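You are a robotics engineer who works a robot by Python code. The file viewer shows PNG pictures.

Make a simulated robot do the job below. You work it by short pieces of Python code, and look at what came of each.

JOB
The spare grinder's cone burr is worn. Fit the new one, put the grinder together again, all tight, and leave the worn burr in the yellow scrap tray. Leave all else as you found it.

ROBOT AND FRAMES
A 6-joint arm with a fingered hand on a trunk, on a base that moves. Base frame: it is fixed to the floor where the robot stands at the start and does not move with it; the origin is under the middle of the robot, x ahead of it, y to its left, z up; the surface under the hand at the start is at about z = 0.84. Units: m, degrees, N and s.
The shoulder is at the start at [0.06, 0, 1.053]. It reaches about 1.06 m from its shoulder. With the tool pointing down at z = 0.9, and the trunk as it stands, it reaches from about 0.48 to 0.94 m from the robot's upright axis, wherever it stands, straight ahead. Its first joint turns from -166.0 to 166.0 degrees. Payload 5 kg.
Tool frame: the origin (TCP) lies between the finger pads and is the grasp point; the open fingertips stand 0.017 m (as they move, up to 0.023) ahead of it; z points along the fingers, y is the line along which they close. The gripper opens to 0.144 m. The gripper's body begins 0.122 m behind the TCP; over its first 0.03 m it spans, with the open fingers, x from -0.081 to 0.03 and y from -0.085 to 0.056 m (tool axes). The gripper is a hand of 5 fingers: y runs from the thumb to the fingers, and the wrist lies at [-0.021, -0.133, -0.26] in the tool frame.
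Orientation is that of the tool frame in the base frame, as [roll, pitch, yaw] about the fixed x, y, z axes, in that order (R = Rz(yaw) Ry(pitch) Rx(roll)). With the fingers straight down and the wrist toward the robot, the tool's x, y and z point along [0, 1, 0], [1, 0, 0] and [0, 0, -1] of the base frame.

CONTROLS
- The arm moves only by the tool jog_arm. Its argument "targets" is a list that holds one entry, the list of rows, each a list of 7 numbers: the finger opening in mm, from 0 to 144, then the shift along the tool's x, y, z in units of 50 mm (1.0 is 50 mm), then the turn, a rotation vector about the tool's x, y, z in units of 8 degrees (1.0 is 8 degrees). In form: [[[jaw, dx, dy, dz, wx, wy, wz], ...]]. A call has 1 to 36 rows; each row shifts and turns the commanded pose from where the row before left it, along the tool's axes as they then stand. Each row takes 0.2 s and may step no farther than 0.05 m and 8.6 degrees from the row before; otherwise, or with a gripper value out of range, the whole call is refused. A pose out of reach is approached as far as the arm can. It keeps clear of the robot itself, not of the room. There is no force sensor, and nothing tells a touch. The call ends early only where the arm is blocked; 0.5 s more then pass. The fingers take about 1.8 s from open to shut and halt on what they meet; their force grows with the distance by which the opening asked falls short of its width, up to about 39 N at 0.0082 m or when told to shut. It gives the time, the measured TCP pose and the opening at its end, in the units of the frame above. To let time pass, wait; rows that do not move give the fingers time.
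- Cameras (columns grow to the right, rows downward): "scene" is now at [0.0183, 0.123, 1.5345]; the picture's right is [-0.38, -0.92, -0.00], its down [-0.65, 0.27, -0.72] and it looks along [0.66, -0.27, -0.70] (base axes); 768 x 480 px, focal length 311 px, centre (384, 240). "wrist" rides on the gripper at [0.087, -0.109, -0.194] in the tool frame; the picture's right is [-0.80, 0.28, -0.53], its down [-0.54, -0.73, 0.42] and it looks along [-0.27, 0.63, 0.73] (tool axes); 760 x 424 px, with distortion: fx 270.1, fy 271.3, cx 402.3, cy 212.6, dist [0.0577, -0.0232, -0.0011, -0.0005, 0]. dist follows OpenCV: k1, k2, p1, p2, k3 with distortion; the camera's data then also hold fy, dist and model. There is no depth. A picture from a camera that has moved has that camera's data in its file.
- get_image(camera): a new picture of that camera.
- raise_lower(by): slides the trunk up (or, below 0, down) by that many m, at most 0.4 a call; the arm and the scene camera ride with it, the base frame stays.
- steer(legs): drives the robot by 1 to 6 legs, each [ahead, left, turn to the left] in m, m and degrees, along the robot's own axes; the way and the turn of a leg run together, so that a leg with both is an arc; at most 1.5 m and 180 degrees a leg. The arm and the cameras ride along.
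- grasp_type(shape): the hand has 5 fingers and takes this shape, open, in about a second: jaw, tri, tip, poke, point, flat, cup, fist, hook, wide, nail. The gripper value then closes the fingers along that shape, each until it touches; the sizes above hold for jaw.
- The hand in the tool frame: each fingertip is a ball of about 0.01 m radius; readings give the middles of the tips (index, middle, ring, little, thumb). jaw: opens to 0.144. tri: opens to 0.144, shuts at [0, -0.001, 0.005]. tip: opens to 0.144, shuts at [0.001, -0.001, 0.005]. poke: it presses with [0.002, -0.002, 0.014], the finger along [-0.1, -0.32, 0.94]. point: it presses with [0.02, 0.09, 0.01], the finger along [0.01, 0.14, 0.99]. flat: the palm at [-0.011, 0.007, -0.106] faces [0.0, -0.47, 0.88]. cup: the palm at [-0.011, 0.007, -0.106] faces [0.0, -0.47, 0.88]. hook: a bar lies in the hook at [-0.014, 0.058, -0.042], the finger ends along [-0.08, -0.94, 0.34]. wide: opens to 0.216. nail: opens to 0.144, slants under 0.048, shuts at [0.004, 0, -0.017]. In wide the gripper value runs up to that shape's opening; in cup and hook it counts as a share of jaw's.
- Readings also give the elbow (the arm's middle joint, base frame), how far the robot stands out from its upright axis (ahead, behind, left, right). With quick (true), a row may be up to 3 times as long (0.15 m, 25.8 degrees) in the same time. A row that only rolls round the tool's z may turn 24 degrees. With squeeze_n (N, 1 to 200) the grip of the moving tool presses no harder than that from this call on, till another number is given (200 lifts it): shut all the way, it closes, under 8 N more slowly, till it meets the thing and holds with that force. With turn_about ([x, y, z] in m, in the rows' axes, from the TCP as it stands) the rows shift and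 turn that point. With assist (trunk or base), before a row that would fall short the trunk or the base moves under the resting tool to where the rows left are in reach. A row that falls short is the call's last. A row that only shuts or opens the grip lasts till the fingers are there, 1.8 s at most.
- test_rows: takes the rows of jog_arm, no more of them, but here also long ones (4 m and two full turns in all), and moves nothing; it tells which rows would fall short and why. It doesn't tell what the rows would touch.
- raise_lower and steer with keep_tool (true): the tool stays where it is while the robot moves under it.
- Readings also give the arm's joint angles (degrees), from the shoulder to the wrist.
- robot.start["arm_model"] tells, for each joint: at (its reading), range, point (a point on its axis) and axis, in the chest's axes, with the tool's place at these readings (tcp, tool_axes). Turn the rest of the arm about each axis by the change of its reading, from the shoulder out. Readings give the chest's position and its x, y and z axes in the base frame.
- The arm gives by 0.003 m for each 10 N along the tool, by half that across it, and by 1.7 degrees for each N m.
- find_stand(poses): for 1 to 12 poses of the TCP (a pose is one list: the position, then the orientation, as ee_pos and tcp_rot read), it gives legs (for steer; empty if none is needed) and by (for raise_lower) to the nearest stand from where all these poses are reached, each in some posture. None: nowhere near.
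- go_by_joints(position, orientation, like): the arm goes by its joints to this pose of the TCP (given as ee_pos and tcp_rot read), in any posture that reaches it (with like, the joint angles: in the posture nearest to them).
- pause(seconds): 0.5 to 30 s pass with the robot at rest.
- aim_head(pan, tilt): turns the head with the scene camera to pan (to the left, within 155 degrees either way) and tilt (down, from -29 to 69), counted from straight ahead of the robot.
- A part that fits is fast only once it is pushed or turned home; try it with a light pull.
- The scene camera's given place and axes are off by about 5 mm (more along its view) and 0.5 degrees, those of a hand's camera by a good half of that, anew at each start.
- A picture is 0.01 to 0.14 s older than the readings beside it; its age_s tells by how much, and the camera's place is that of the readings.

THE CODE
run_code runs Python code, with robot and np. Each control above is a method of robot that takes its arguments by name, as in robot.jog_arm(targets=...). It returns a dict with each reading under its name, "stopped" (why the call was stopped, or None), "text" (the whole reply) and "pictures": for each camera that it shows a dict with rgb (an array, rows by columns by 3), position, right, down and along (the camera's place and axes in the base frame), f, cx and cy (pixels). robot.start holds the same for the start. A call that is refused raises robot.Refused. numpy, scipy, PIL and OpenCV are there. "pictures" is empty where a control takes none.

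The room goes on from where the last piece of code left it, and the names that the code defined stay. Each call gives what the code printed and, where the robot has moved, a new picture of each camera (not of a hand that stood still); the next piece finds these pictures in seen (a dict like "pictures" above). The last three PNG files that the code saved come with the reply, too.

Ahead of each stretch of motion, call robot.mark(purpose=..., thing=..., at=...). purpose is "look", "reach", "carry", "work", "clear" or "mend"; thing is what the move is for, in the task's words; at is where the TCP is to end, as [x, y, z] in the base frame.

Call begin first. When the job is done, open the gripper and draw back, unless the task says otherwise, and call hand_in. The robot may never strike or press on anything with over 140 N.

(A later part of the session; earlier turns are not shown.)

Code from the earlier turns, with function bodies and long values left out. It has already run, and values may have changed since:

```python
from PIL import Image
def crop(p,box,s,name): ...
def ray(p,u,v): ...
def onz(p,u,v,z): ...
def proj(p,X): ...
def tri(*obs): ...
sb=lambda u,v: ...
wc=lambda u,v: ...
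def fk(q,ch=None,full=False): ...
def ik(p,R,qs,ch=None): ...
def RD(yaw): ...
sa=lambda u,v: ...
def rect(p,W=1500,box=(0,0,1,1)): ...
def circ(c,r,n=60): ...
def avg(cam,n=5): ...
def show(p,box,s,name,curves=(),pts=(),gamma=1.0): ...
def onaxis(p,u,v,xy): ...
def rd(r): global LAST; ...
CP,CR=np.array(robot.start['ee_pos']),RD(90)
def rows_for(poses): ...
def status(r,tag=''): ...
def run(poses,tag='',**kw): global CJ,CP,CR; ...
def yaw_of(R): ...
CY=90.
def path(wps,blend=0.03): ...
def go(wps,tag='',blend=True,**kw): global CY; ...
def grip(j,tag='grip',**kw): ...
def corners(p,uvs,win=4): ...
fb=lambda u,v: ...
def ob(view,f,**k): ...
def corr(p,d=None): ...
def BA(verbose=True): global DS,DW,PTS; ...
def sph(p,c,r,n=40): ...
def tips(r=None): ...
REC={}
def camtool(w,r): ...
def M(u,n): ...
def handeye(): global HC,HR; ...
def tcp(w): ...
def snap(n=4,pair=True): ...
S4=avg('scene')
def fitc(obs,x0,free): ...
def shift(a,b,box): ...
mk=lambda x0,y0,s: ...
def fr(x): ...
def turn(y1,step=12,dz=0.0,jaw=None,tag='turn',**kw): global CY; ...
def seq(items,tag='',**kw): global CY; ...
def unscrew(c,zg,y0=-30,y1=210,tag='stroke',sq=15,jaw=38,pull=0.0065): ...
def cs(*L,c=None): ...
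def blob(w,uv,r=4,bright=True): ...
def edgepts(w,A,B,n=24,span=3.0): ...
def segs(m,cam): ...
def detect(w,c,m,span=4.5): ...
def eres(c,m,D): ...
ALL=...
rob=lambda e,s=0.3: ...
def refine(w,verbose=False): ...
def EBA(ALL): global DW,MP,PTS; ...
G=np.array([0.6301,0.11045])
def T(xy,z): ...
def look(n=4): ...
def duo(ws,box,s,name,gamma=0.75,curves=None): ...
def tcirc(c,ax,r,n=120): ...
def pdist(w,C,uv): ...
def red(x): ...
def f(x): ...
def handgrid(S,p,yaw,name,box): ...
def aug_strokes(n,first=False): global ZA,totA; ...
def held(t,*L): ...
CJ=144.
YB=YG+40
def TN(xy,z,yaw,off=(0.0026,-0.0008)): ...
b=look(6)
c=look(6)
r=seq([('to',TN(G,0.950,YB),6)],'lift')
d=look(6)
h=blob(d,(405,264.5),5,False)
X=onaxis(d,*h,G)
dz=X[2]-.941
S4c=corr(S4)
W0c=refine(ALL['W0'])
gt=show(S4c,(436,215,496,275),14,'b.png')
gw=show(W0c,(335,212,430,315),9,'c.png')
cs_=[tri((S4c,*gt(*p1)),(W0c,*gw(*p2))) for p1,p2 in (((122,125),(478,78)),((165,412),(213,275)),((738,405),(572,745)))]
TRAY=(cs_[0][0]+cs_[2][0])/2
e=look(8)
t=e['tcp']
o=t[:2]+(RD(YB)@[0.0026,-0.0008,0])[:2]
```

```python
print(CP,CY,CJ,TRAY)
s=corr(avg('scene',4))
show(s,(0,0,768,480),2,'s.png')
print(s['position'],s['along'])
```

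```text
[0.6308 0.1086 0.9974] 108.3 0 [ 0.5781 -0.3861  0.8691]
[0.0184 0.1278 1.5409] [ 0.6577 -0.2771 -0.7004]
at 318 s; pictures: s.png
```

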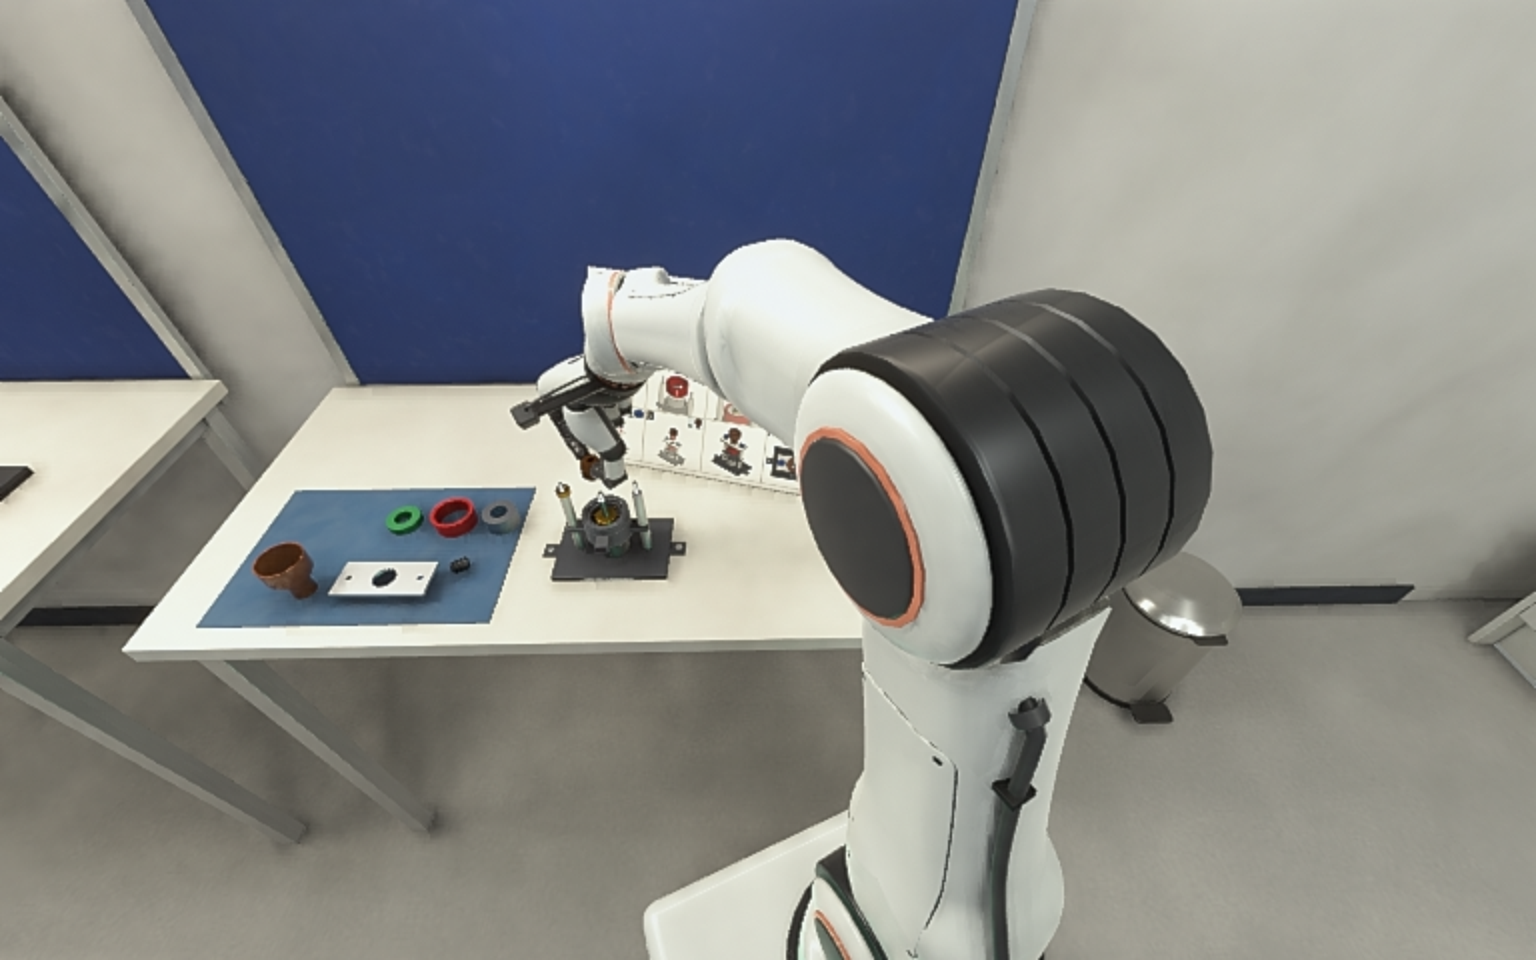

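```python
st=robot.start['pictures']
for k in st:
    Image.fromarray(st[k]['rgb']).resize((st[k]['rgb'].shape[1]*2,st[k]['rgb'].shape[0]*2),Image.BICUBIC).save('st_%s.png'%k)
print(LAST['text'] if 'text' in LAST else LAST)
```

```text
time_s: 318.0
ee_pos: [0.6302, 0.1079, 0.9992]
tcp_rot: [-179.9, 0.1, 108.2]
grip_width: 0.022
shape: nail
fingertips: [[0.0043, 0.0209, -0.017], [-0.0119, -0.003, -0.0824], [-0.0353, -0.0059, -0.0937], [-0.0517, -0.0077, -0.1003], [0.0029, -0.0239, -0.0184]]
joint angles: [-5.8, 4.3, 0.0, 111.4, 6.9, 33.5, -32.2]
elbow: [0.1259, 0.0064, 1.4035]
joints allow a turn about the tool's z of: [0.0, -110.0]
trunk travel left (down, up): [-0.462, 0.128]
robot x, y, heading: [0.0026, 0.0023, 0.2]
stands out: [0.708, 0.319, 0.319, 0.319]
chest position: [0.0005, 0.0004, 1.0527]
chest axes: [[1.0, 0.0, -0.0009], [0.0, 1.0, -0.0006], [0.0009, 0.0006, 1.0]]
head pan, tilt: [-22.6, 44.3]
at 318 s; pictures: st_scene.png, st_wrist.png
```

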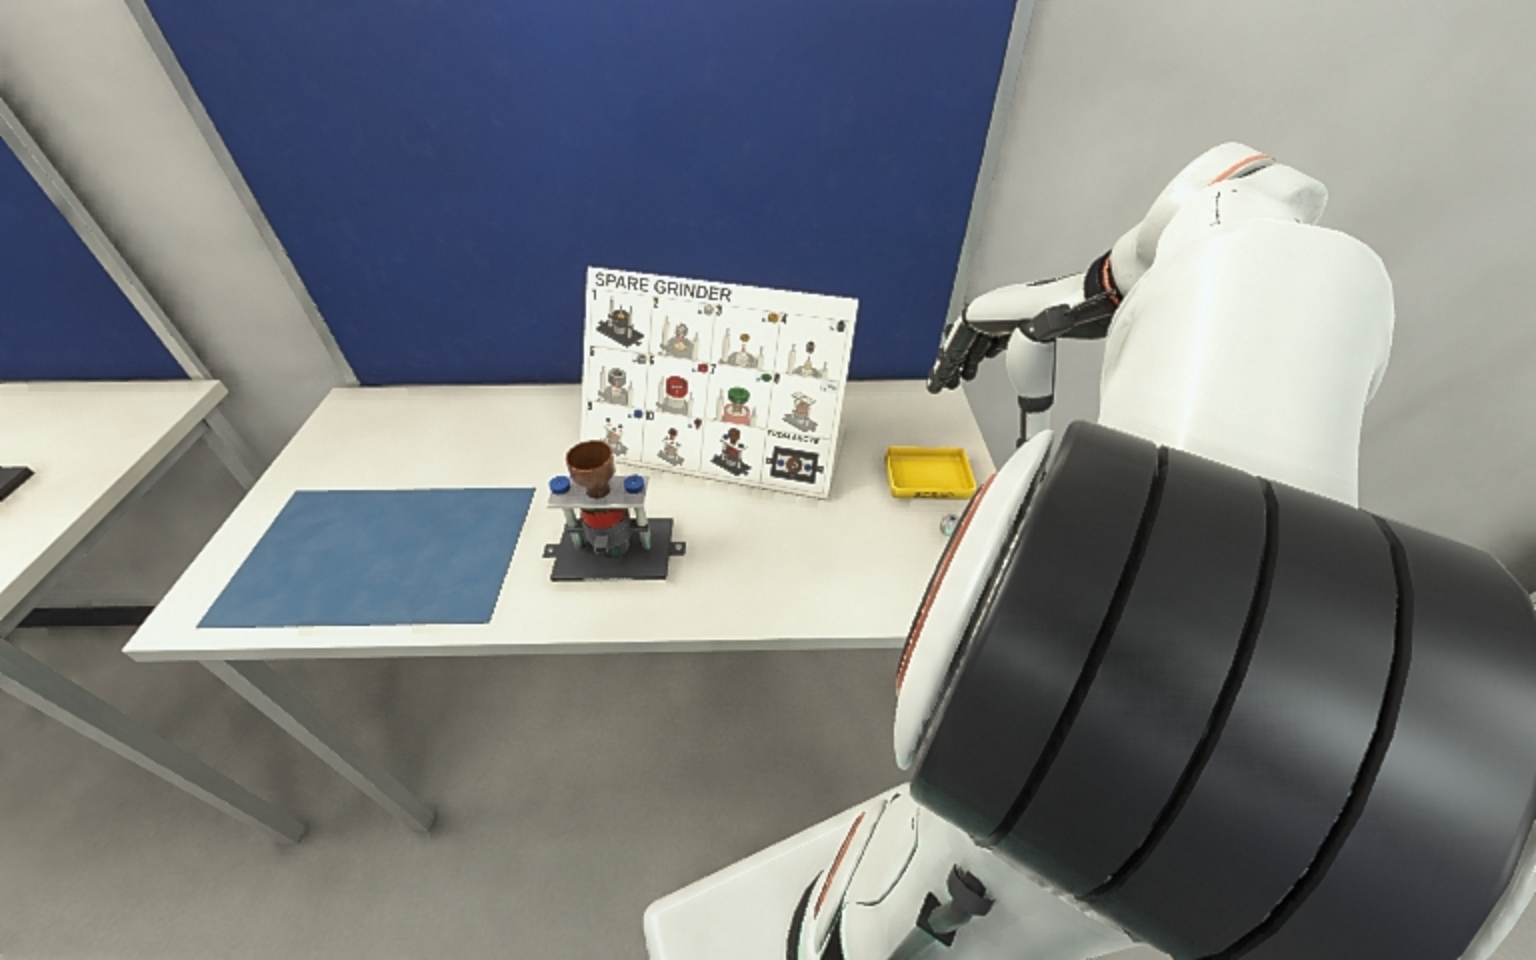

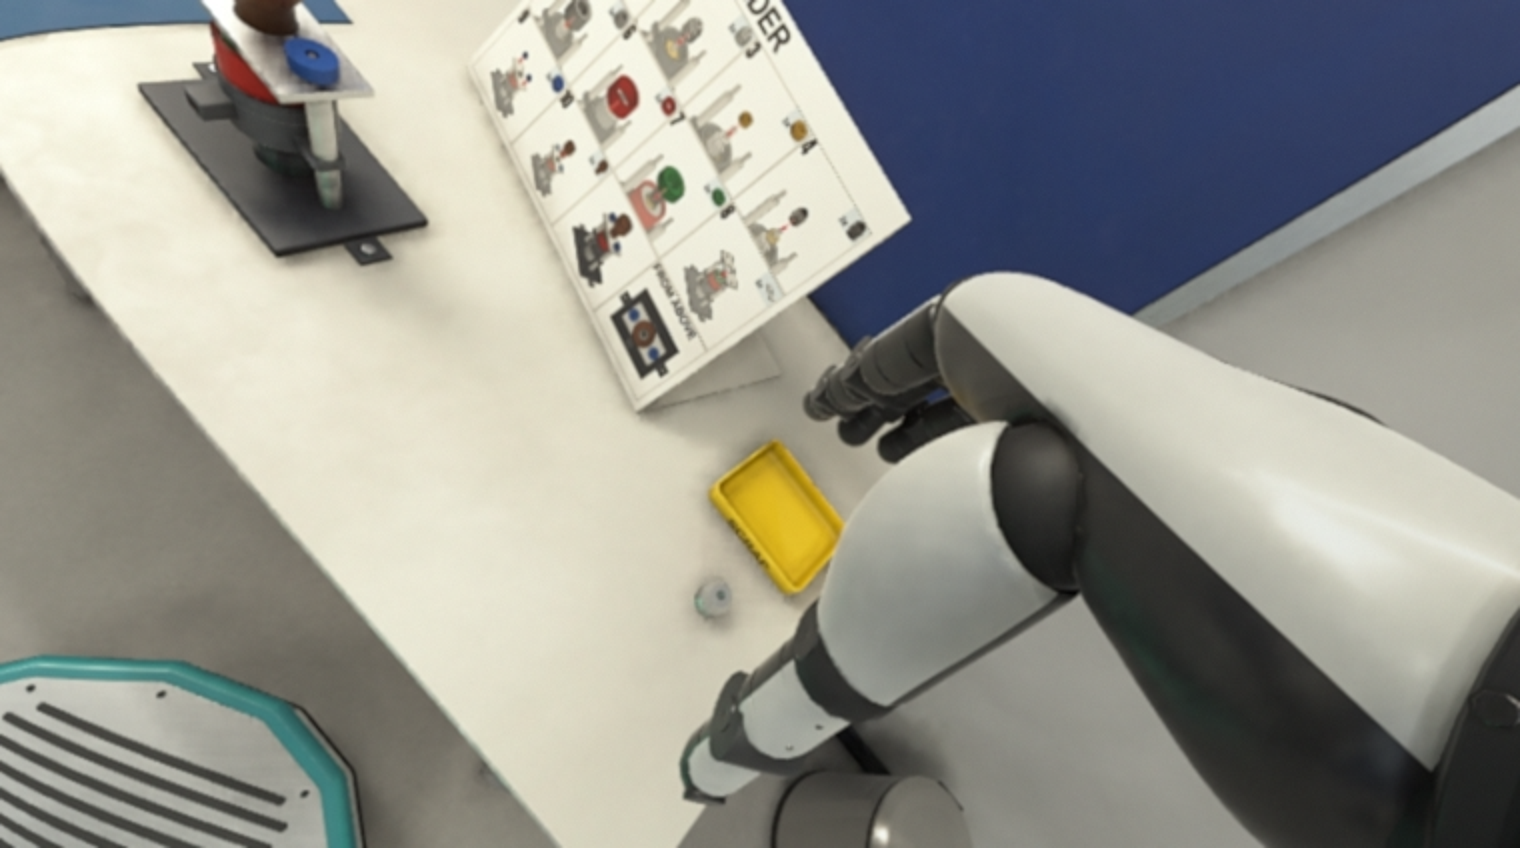

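```python
ss=corr(st['scene']);sw=corr(st['wrist'])
for (a,b) in [((888,447),(779,441)),((965,447),None),((976,489),(791,595)),((889,489),(710,492))]:
    u,v=a[0]/2-.25,a[1]/2-.25
    print('scene z.862',onz(ss,u,v,0.862), 'wrist',None if b is None else onz(sw,b[0]/2-.25,b[1]/2-.25,0.862), None if b is None else tri((ss,u,v),(sw,b[0]/2-.25,b[1]/2-.25)))
wps=[(T((0.622,0.09),1.012),108.3,0,0.015),(T((0.53,-0.19),1.0),108.3,0,0.04),(T((0.575,-0.385),0.93),108.3,0,0.035)]
F=path(wps);print(len(F))
print(robot.test_rows(targets=[rows_for([(f[:3],RD(f[3]),f[4]) for f in F])])['text'])
```

```text
scene z.862 [ 0.6516 -0.3542  0.862 ] wrist [ 0.6495 -0.3544  0.862 ] (array([ 0.6507, -0.3543,  0.8618]), [0.0009, 0.0009])
scene z.862 [ 0.6022 -0.4713  0.862 ] wrist None None
scene z.862 [ 0.5142 -0.4287  0.862 ] wrist [ 0.5075 -0.4233  0.862 ] (array([ 0.4999, -0.414 ,  0.8806]), [0.0009, 0.0009])
scene z.862 [ 0.5662 -0.3053  0.862 ] wrist [ 0.5553 -0.3117  0.862 ] (array([ 0.5642, -0.3104,  0.8565]), [0.0059, 0.0059])
17
every row is in reach
fingertips at the last pose, as now bent (base frame): [[0.591, -0.375, 0.947], [0.574, -0.398, 1.013], [0.579, -0.421, 1.023], [0.582, -0.437, 1.03], [0.55, -0.39, 0.948]]
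at 318 s; pictures: scene, wrist
```

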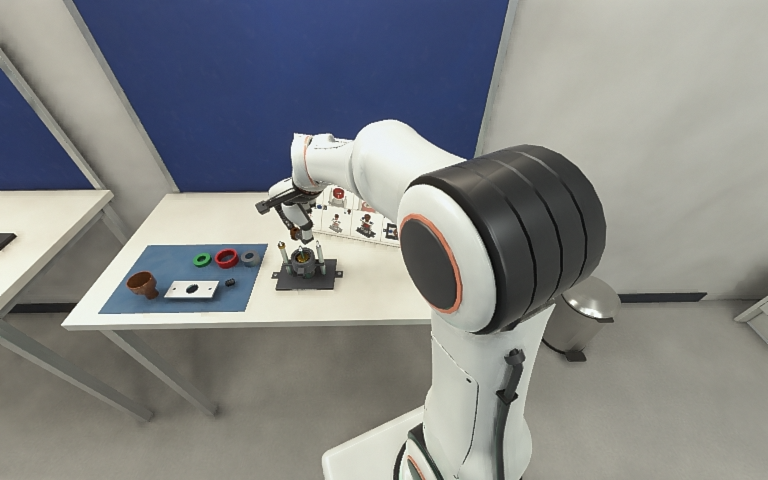

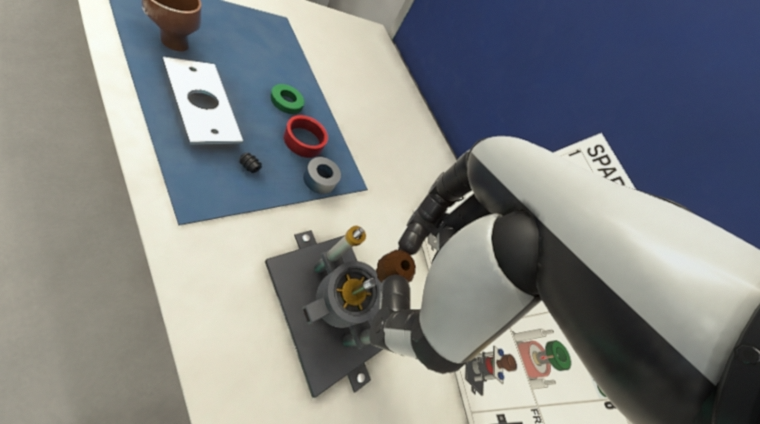

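```python
TRAY=np.array([0.580,-0.389])
robot.mark(purpose='carry',thing='worn cone burr',at=[0.58,-0.389,0.85])
go([(T((0.622,0.09),1.012),108.3,0,0.015),(T((0.535,-0.19),1.0),108.3,0,0.04),(T(TRAY,0.905),108.3,0,0.035)],'to tray')
Wt=avg('wrist',4);Wt=corr(Wt)
show(Wt,(200,100,600,424),3,'a.png')
```

```text
to tray t 322.4 pos [ 0.5789 -0.389   0.9051] err mm [-0.2 -0.4  0.7] rot err [-0.13  0.06 -0.1 ] yaw 108.2 grip 0.022
at 322 s; pictures: scene, wrist, a.png
```

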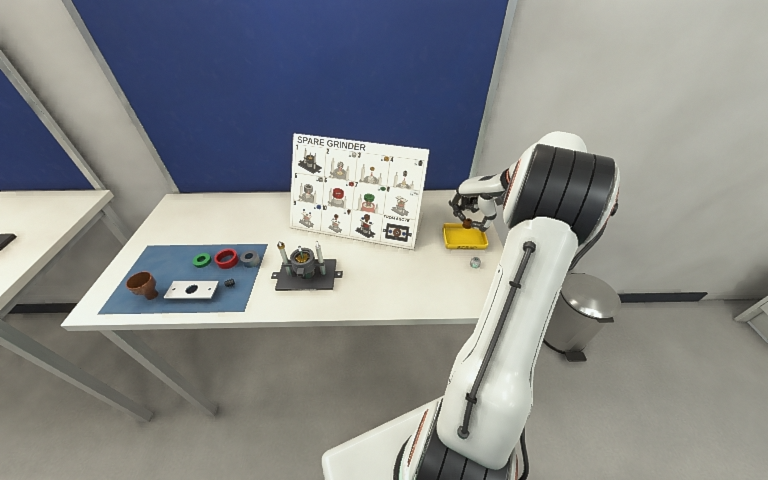

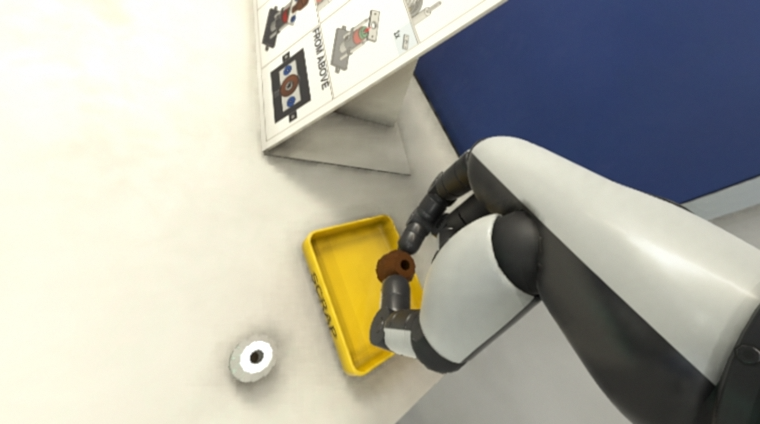

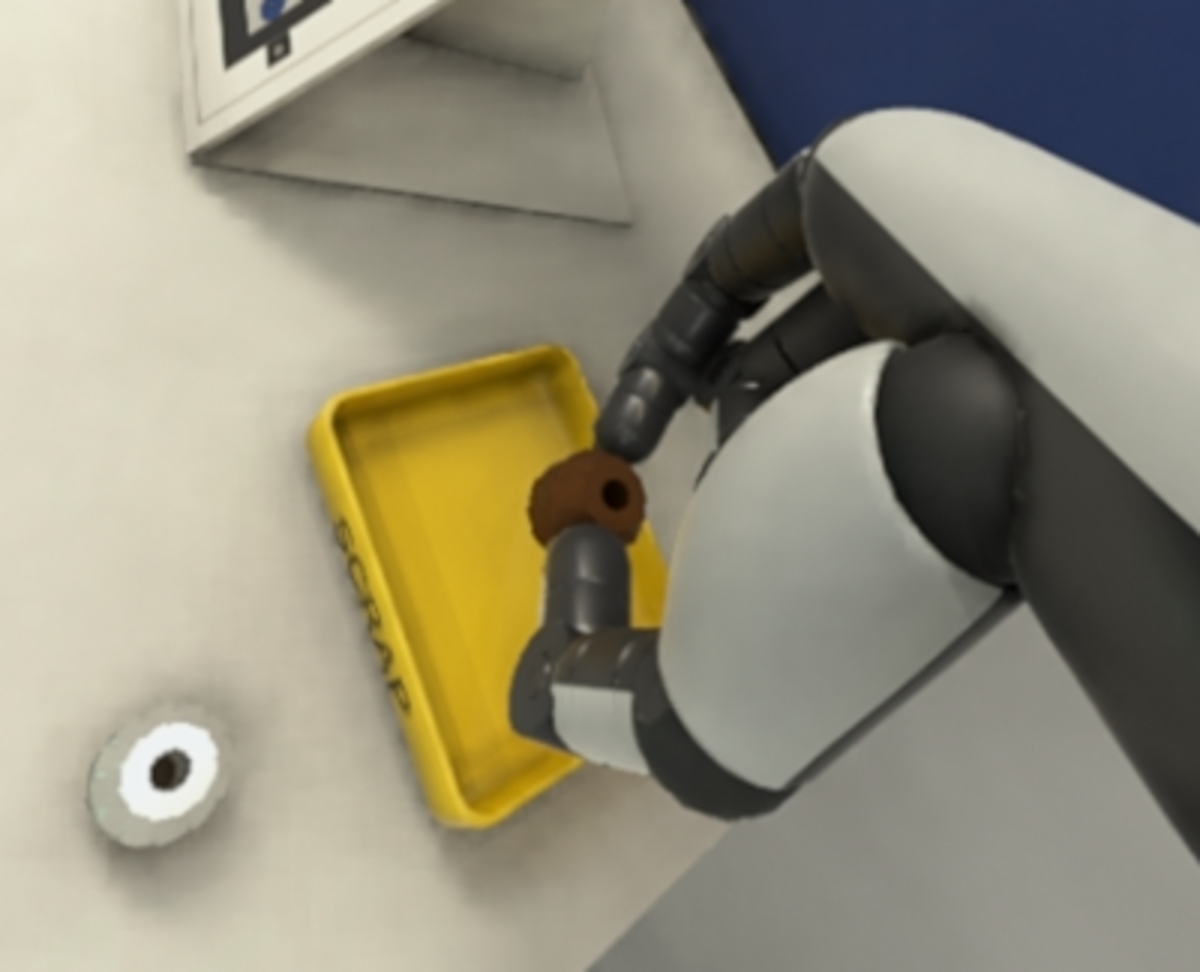

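```python
f=mk(200,100,3)
cs_=[onz(Wt,*f(*p),0.862) for p in [(322,398),(560,342),(468,826)]]
print(cs_, (cs_[1]+cs_[2])/2)
St=corr(avg('scene',5))
nb=onz(Wt,*f(170,769),0.865);print('new burr wrist',nb)
show(St,(430,200,510,280),10,'b.png',curves=[circ([*nb[:2],0.865],0.01),circ([*nb[:2],0.841],0.015)])
g=show(Wt,(220,320,300,400),10,'c.png',curves=[circ([*nb[:2],0.865],0.01),circ([*nb[:2],0.855],0.015),circ([*nb[:2],0.841],0.015),circ([*nb[:2],0.865],0.004)])
show(Wt,(280,190,460,400),5,'a.png',curves=[circ([*TRAY,0.843],0.015),circ([*TRAY,0.843],0.035)])
```

```text
[array([ 0.5644, -0.3116,  0.862 ]), array([ 0.6496, -0.3488,  0.862 ]), array([ 0.5126, -0.4263,  0.862 ])] [ 0.5811 -0.3876  0.862 ]
new burr wrist [ 0.4757 -0.3589  0.865 ]
at 322 s; pictures: b.png, c.png, a.png
```

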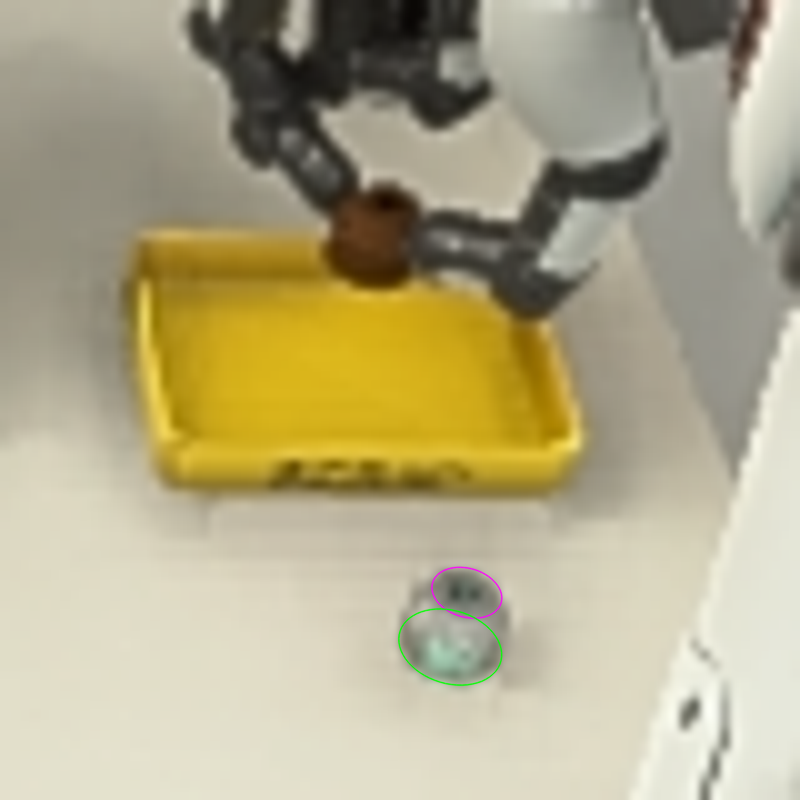

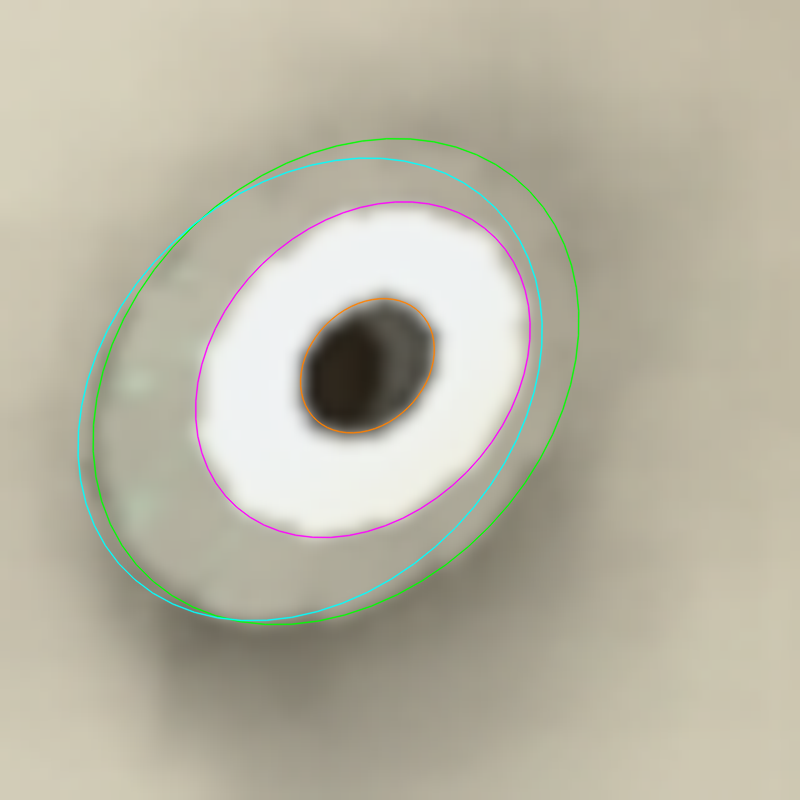

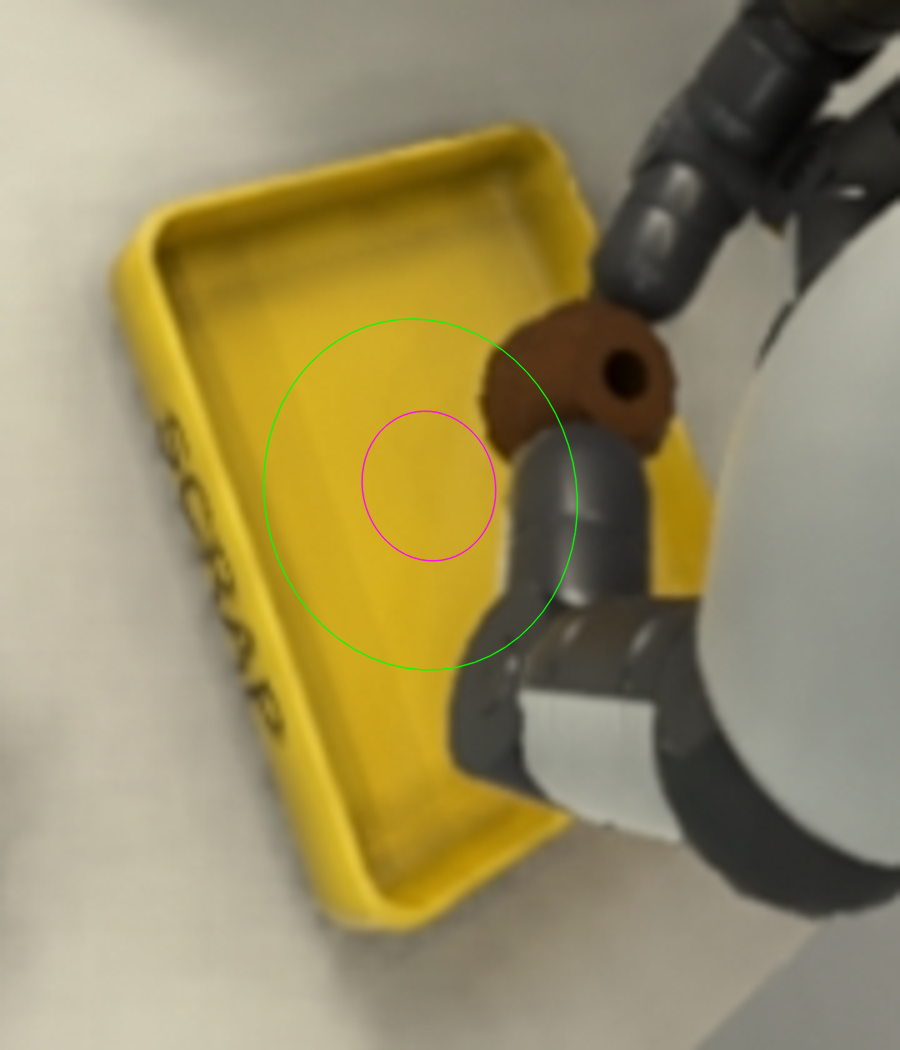

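```python
X,e=tri((Wt,379,332),(St,483.3,228.5));p,R=tcp(Wt)
print(X,e,R.T@(X-p))
X,e=tri((Wt,397,293),(St,474,224));print(X,e,R.T@(X-p))
X,e=tri((Wt,404.5,264.5),(St,468,219.6));print('burr top',X,e,R.T@(X-p))
print(tri((Wt,*g(368,366)),(St,476,258.8)))
```

```text
[ 0.5201 -0.3976  0.9335] [0.0003, 0.0003] [ 0.0123 -0.0597 -0.0281]
[ 0.558  -0.3962  0.9192] [0.0016, 0.0016] [ 0.0018 -0.0232 -0.0138]
burr top [ 0.5772 -0.3861  0.9246] [0.0015, 0.0015] [ 0.0055 -0.0018 -0.0192]
(array([ 0.4759, -0.3588,  0.8645]), [0.0003, 0.0003])
at 322 s; pictures: none, as the robot has not moved
```

```python
NB=np.array([0.4758,-0.3589])
PT=TRAY+0.016*RD(108.3)[:2,1]
robot.mark(purpose='carry',thing='worn cone burr',at=[*map(float,PT),0.85])
go([(T(PT,0.868),108.3,0,0.015),(T(PT,0.8495),108.3,0,0.006)],'down')
Wa=corr(avg('wrist',3));Sa=corr(avg('scene',4))
show(Wa,(280,190,460,400),4,'a.png');show(Sa,(430,200,510,280),10,'b.png')
```

```text
down t 324.0 pos [ 0.5945 -0.3853  0.8482] err mm [ 0.2 -1.7 -0.7] rot err [-0.03  0.09 -0.1 ] yaw 108.2 grip 0.022
at 324 s; pictures: scene, wrist, a.png, b.png
```

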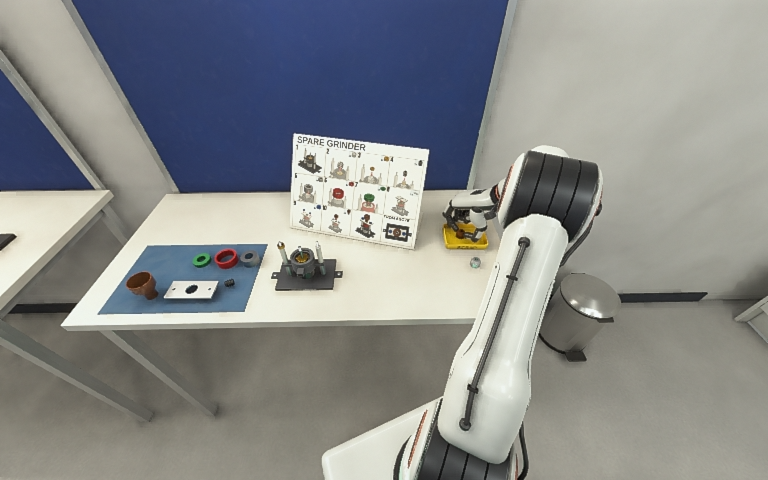

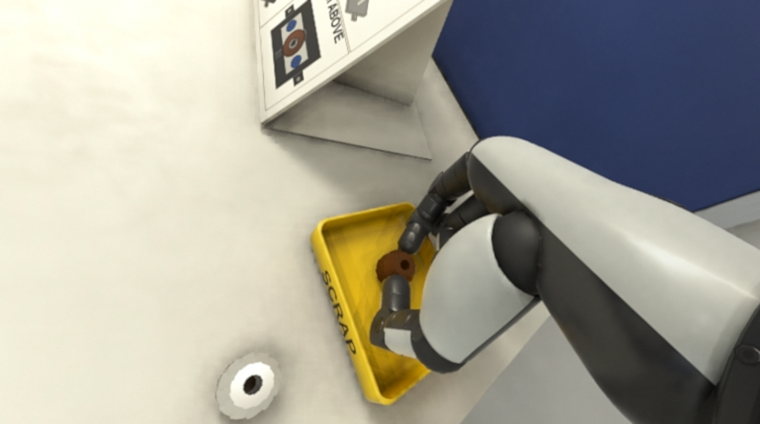

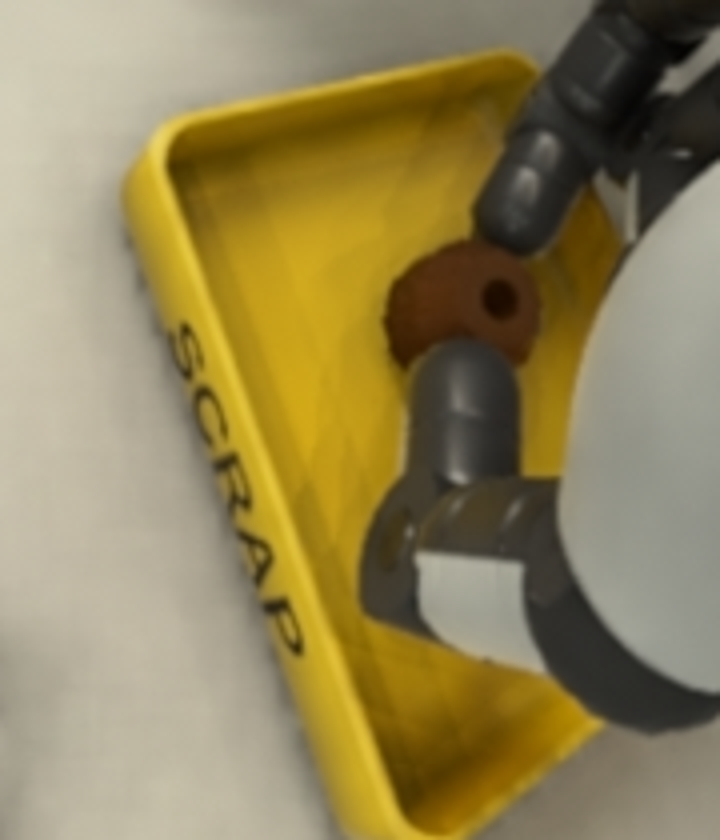

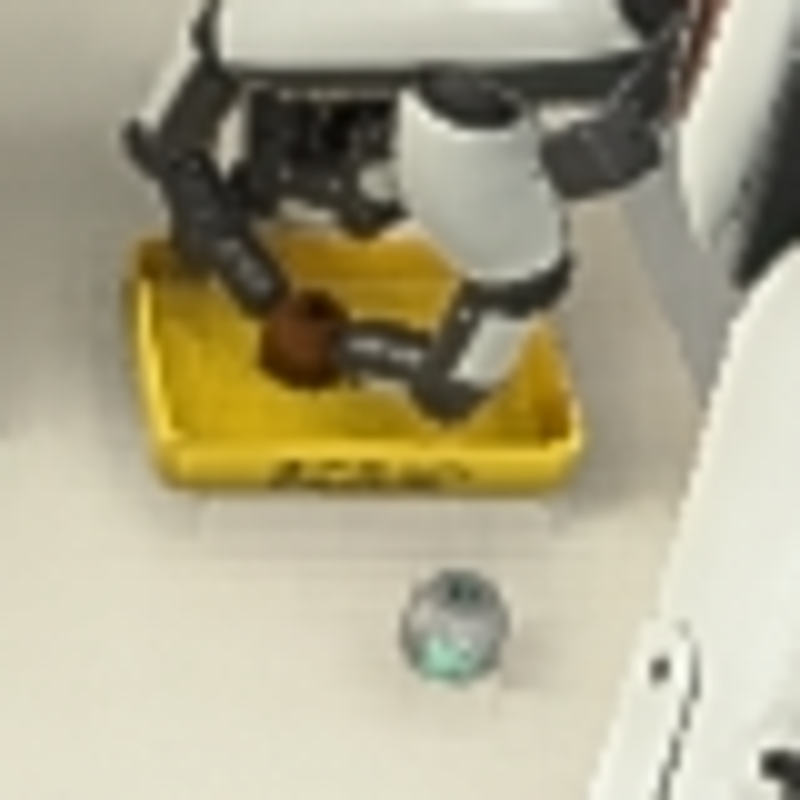

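```python
print(onz(Wa,252.5,384,0.8645))
robot.mark(purpose='clear',thing='worn cone burr',at=[*map(float,PT),0.89])
seq([('jaw',34),('to',T(PT,0.865)),('to',T(PT,0.885))],'release')
robot.mark(purpose='reach',thing='new cone burr',at=[*map(float,NB),0.846])
go([(T(PT*0.8+NB*0.2,0.893),108.3,34,0.025),(TN(NB,0.89,108.3),108.3,34,0.035),(TN(NB,0.872,108.3),108.3,34,0.012)],'over new')
Wa=corr(avg('wrist',4));Sa=corr(avg('scene',4))
p,R=tcp(Wa);print(p,LAST['fingertips'])
g=show(Wa,(340,230,440,330),9,'a.png',curves=[circ([*NB,0.8645],0.01),circ([*NB,0.8545],0.015),circ([*NB,0.8645],0.004)]);show(Sa,(430,200,510,280),10,'b.png')
```

```text
[ 0.4755 -0.3597  0.8645]
release t 325.9 pos [ 0.593  -0.3851  0.8869] err mm [-1.3 -1.5  2.5] rot err [-0.13  0.06 -0.1 ] yaw 108.2 grip 0.0355 
over new t 327.8 pos [ 0.4754 -0.3611  0.8721] err mm [-1.1 -0.4  0.7] rot err [-0.03  0.09 -0.1 ] yaw 108.2 grip 0.0344 
[ 0.4785 -0.3628  0.8718] [[0.0034, 0.0288, -0.016], [-0.0121, -0.0052, -0.0667], [-0.0348, -0.0091, -0.0783], [-0.0511, -0.0117, -0.0882], [0.0036, -0.0278, -0.0179]]
at 328 s; pictures: scene, wrist, a.png, b.png
```

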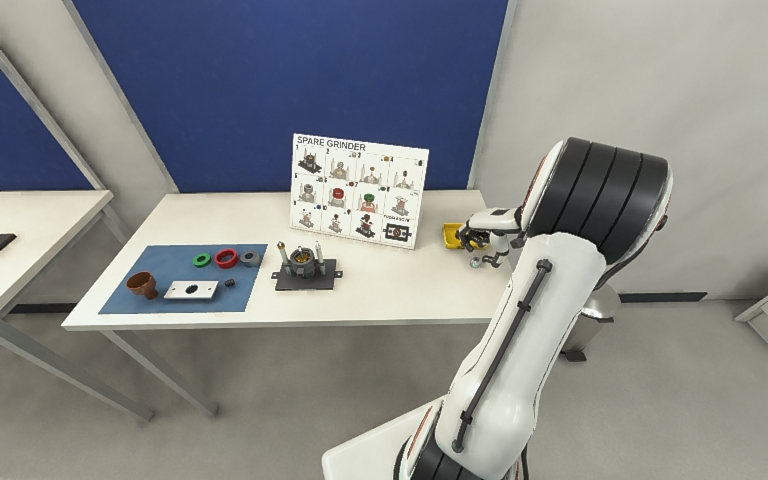

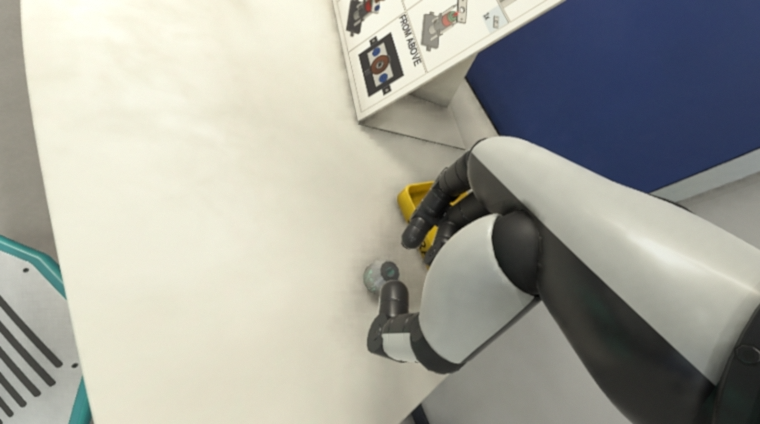

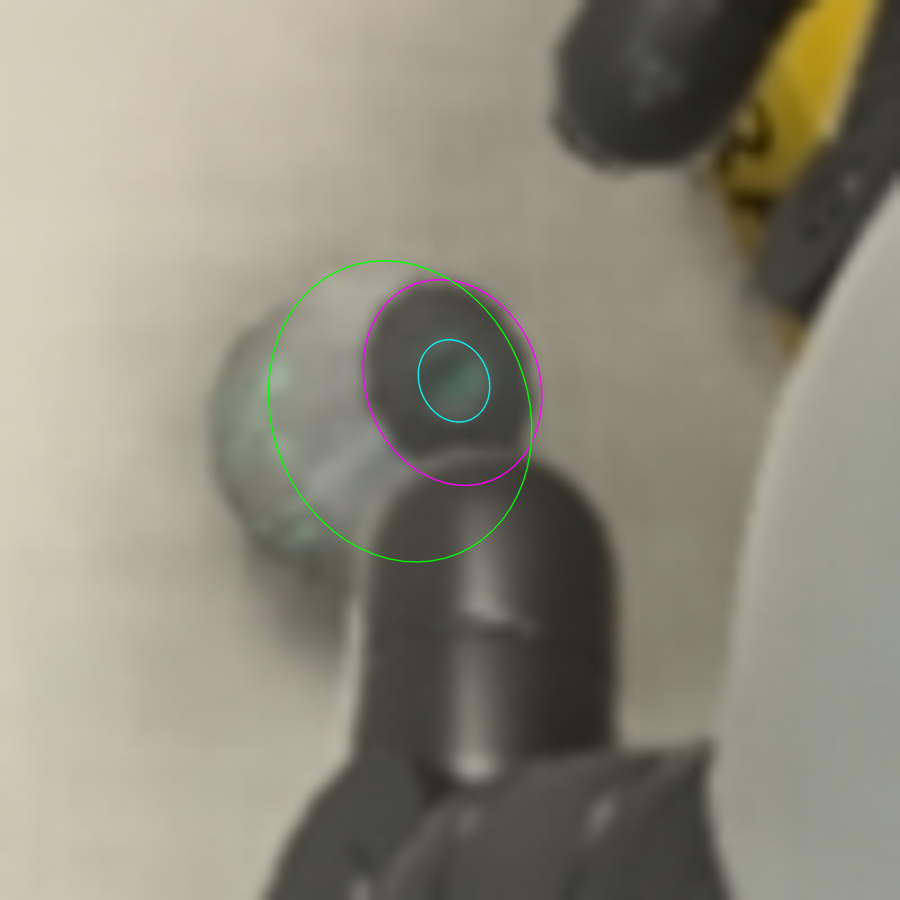

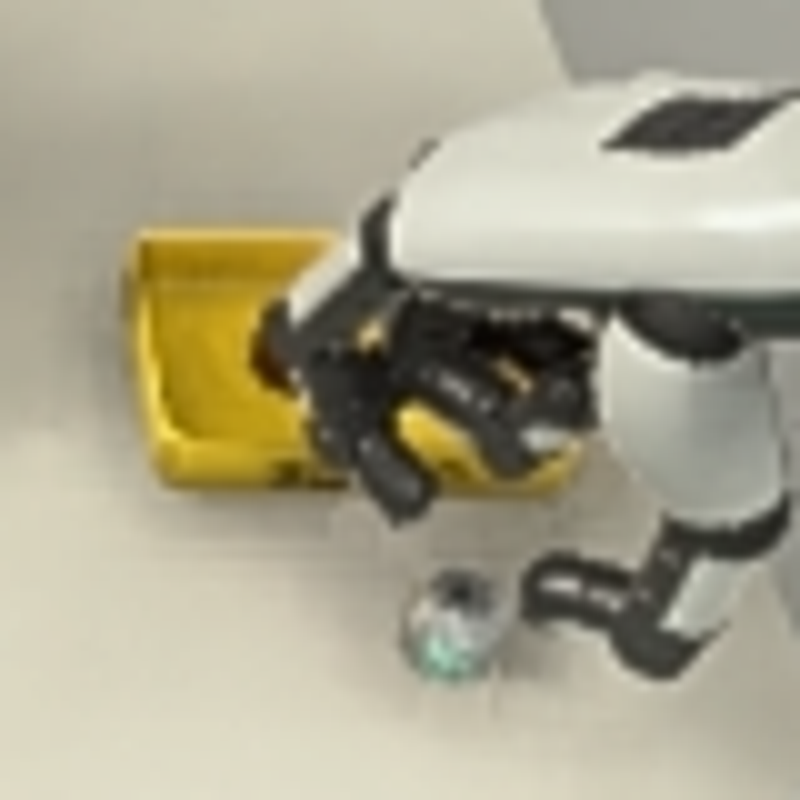

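```python
seq([('to',TN(NB+[-0.0002,0.0002],0.858,108.3)),('to',TN(NB+[-0.0002,0.0002],0.8462,108.3),2)],'down')
grip(0,'grip',squeeze_n=14)
W0=corr(avg('wrist',4))
robot.mark(purpose='carry',thing='new cone burr',at=[*map(float,G),0.922])
seq([('to',CP+[0,0,0.006]),('to',CP+[0,0,0.018]),('to',CP+[0,0,0.036])],'lift')
Wr=avg('wrist',4);Wa=corr(Wr);print(LAST['fingertips'])
duo([W0,Wa,Wt],(360,230,440,310),6,'a.png')
```

```text
down t 328.6 pos [ 0.4759 -0.3624  0.8458] err mm [-0.4 -1.9  0.2] rot err [ 0.19  0.06 -0.1 ] yaw 108.2 grip 0.0344 
grip t 330.9 pos [ 0.4753 -0.3627  0.8465] err mm [-1.  -2.2  0.9] rot err [-0.13  0.06 -0.1 ] yaw 108.2 grip 0.0196 
lift t 332.1 pos [ 0.4751 -0.3634  0.883 ] err mm [-1.2 -2.9  1.4] rot err [-0.03  0.09 -0.1 ] yaw 108.2 grip 0.0192 
[[0.0038, 0.0186, -0.0147], [-0.0124, -0.0023, -0.0842], [-0.0367, -0.0051, -0.0938], [-0.0519, -0.0079, -0.0998], [0.0034, -0.0236, -0.018]]
at 332 s; pictures: scene, wrist, a.png
```

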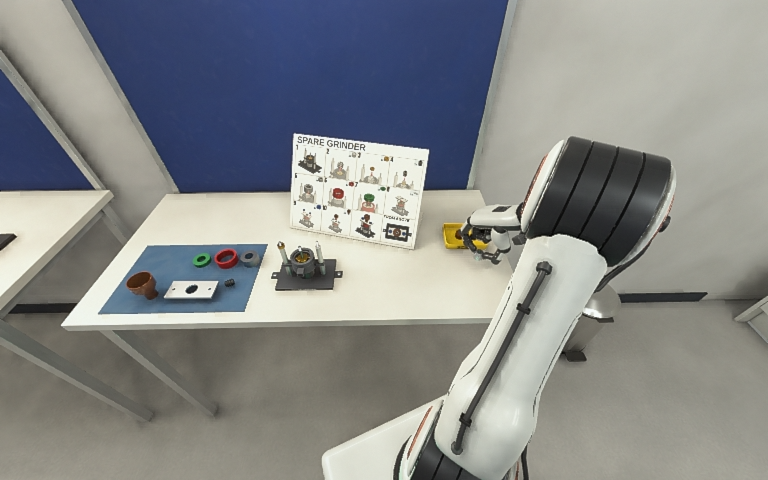

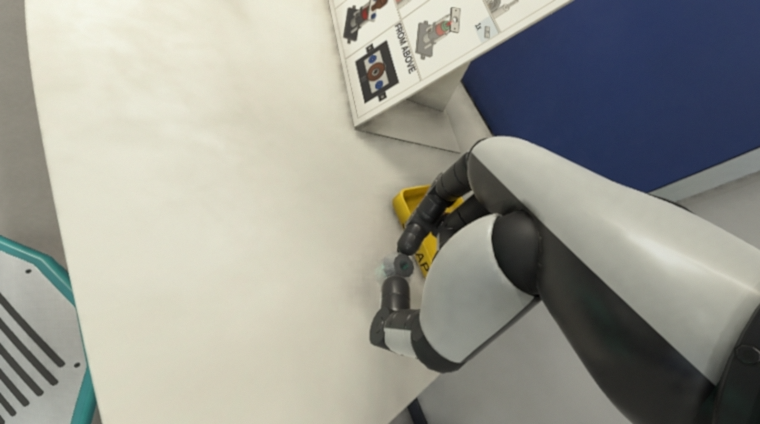

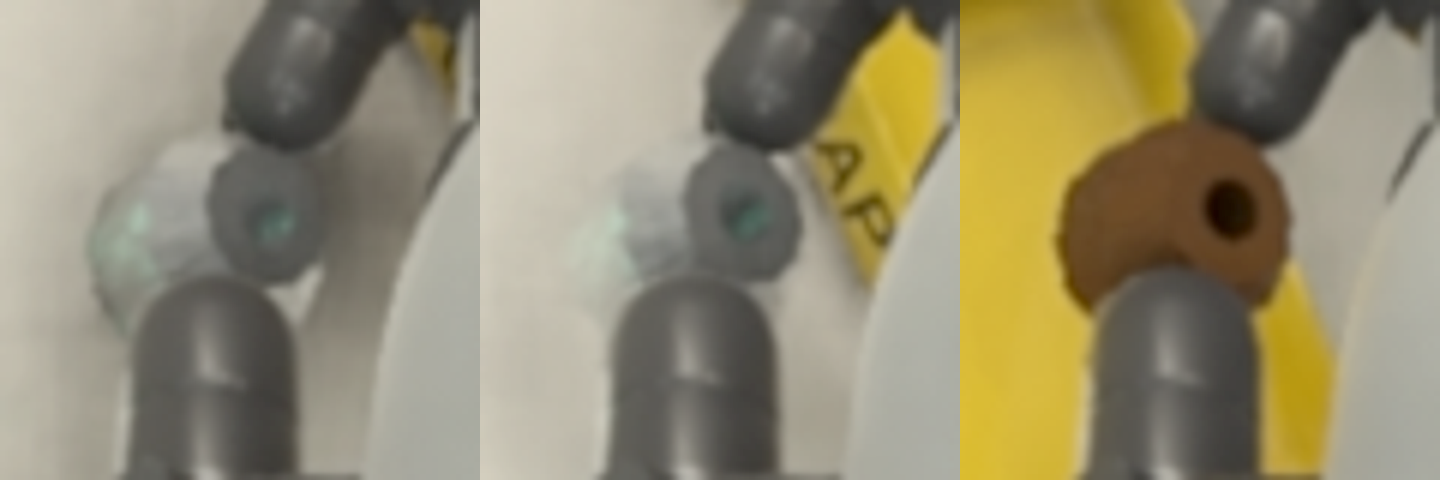

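```python
robot.mark(purpose='carry',thing='new cone burr',at=[*map(float,G),0.922])
OFFN=(0.0022,-0.0015)
go([(T((0.485,-0.33),0.94),108.3,0,0.035),(T((0.575,-0.03),1.015),108.3,0,0.04),(TN(G,1.012,108.3,OFFN),108.3,0,0.03),(TN(G,0.973,108.3,OFFN),108.3,0,0.012)],'to shaft')
Wa=look(5);Sa=corr(avg('scene',6));print(LAST['fingertips'])
t=Wa['tcp'];c=t+RD(108.3)@[*OFFN,0]
g=show(Wa,(340,230,440,330),9,'a.png',curves=held(c,(0.0185,0.01),(0.0185,0.004),(0.0085,0.015),(-0.0052,0.015))+cs((0.959,0.0037)))
show(Sa,(275,215,335,285),12,'b.png',curves=held(c,(0.0185,0.01),(-0.0052,0.015))+cs((0.959,0.0037)))
```

```text
to shaft t 337.0 pos [0.6307 0.108  0.9718] err mm [-0.6 -1.2 -0.6] rot err [-0.13  0.06 -0.1 ] yaw 108.2 grip 0.0189 
  refine n 150 med px 0.09 d [ 0.2 -0.4 -0.3] [0.   0.01 0.08] tcp [0.6316 0.1087 0.9725] err [ 0.3 -0.6  0.1]
[[0.0038, 0.0186, -0.0147], [-0.0124, -0.0023, -0.0842], [-0.0367, -0.0051, -0.0938], [-0.0519, -0.0079, -0.0998], [0.0034, -0.0236, -0.018]]
at 337 s; pictures: scene, wrist, a.png, b.png
```

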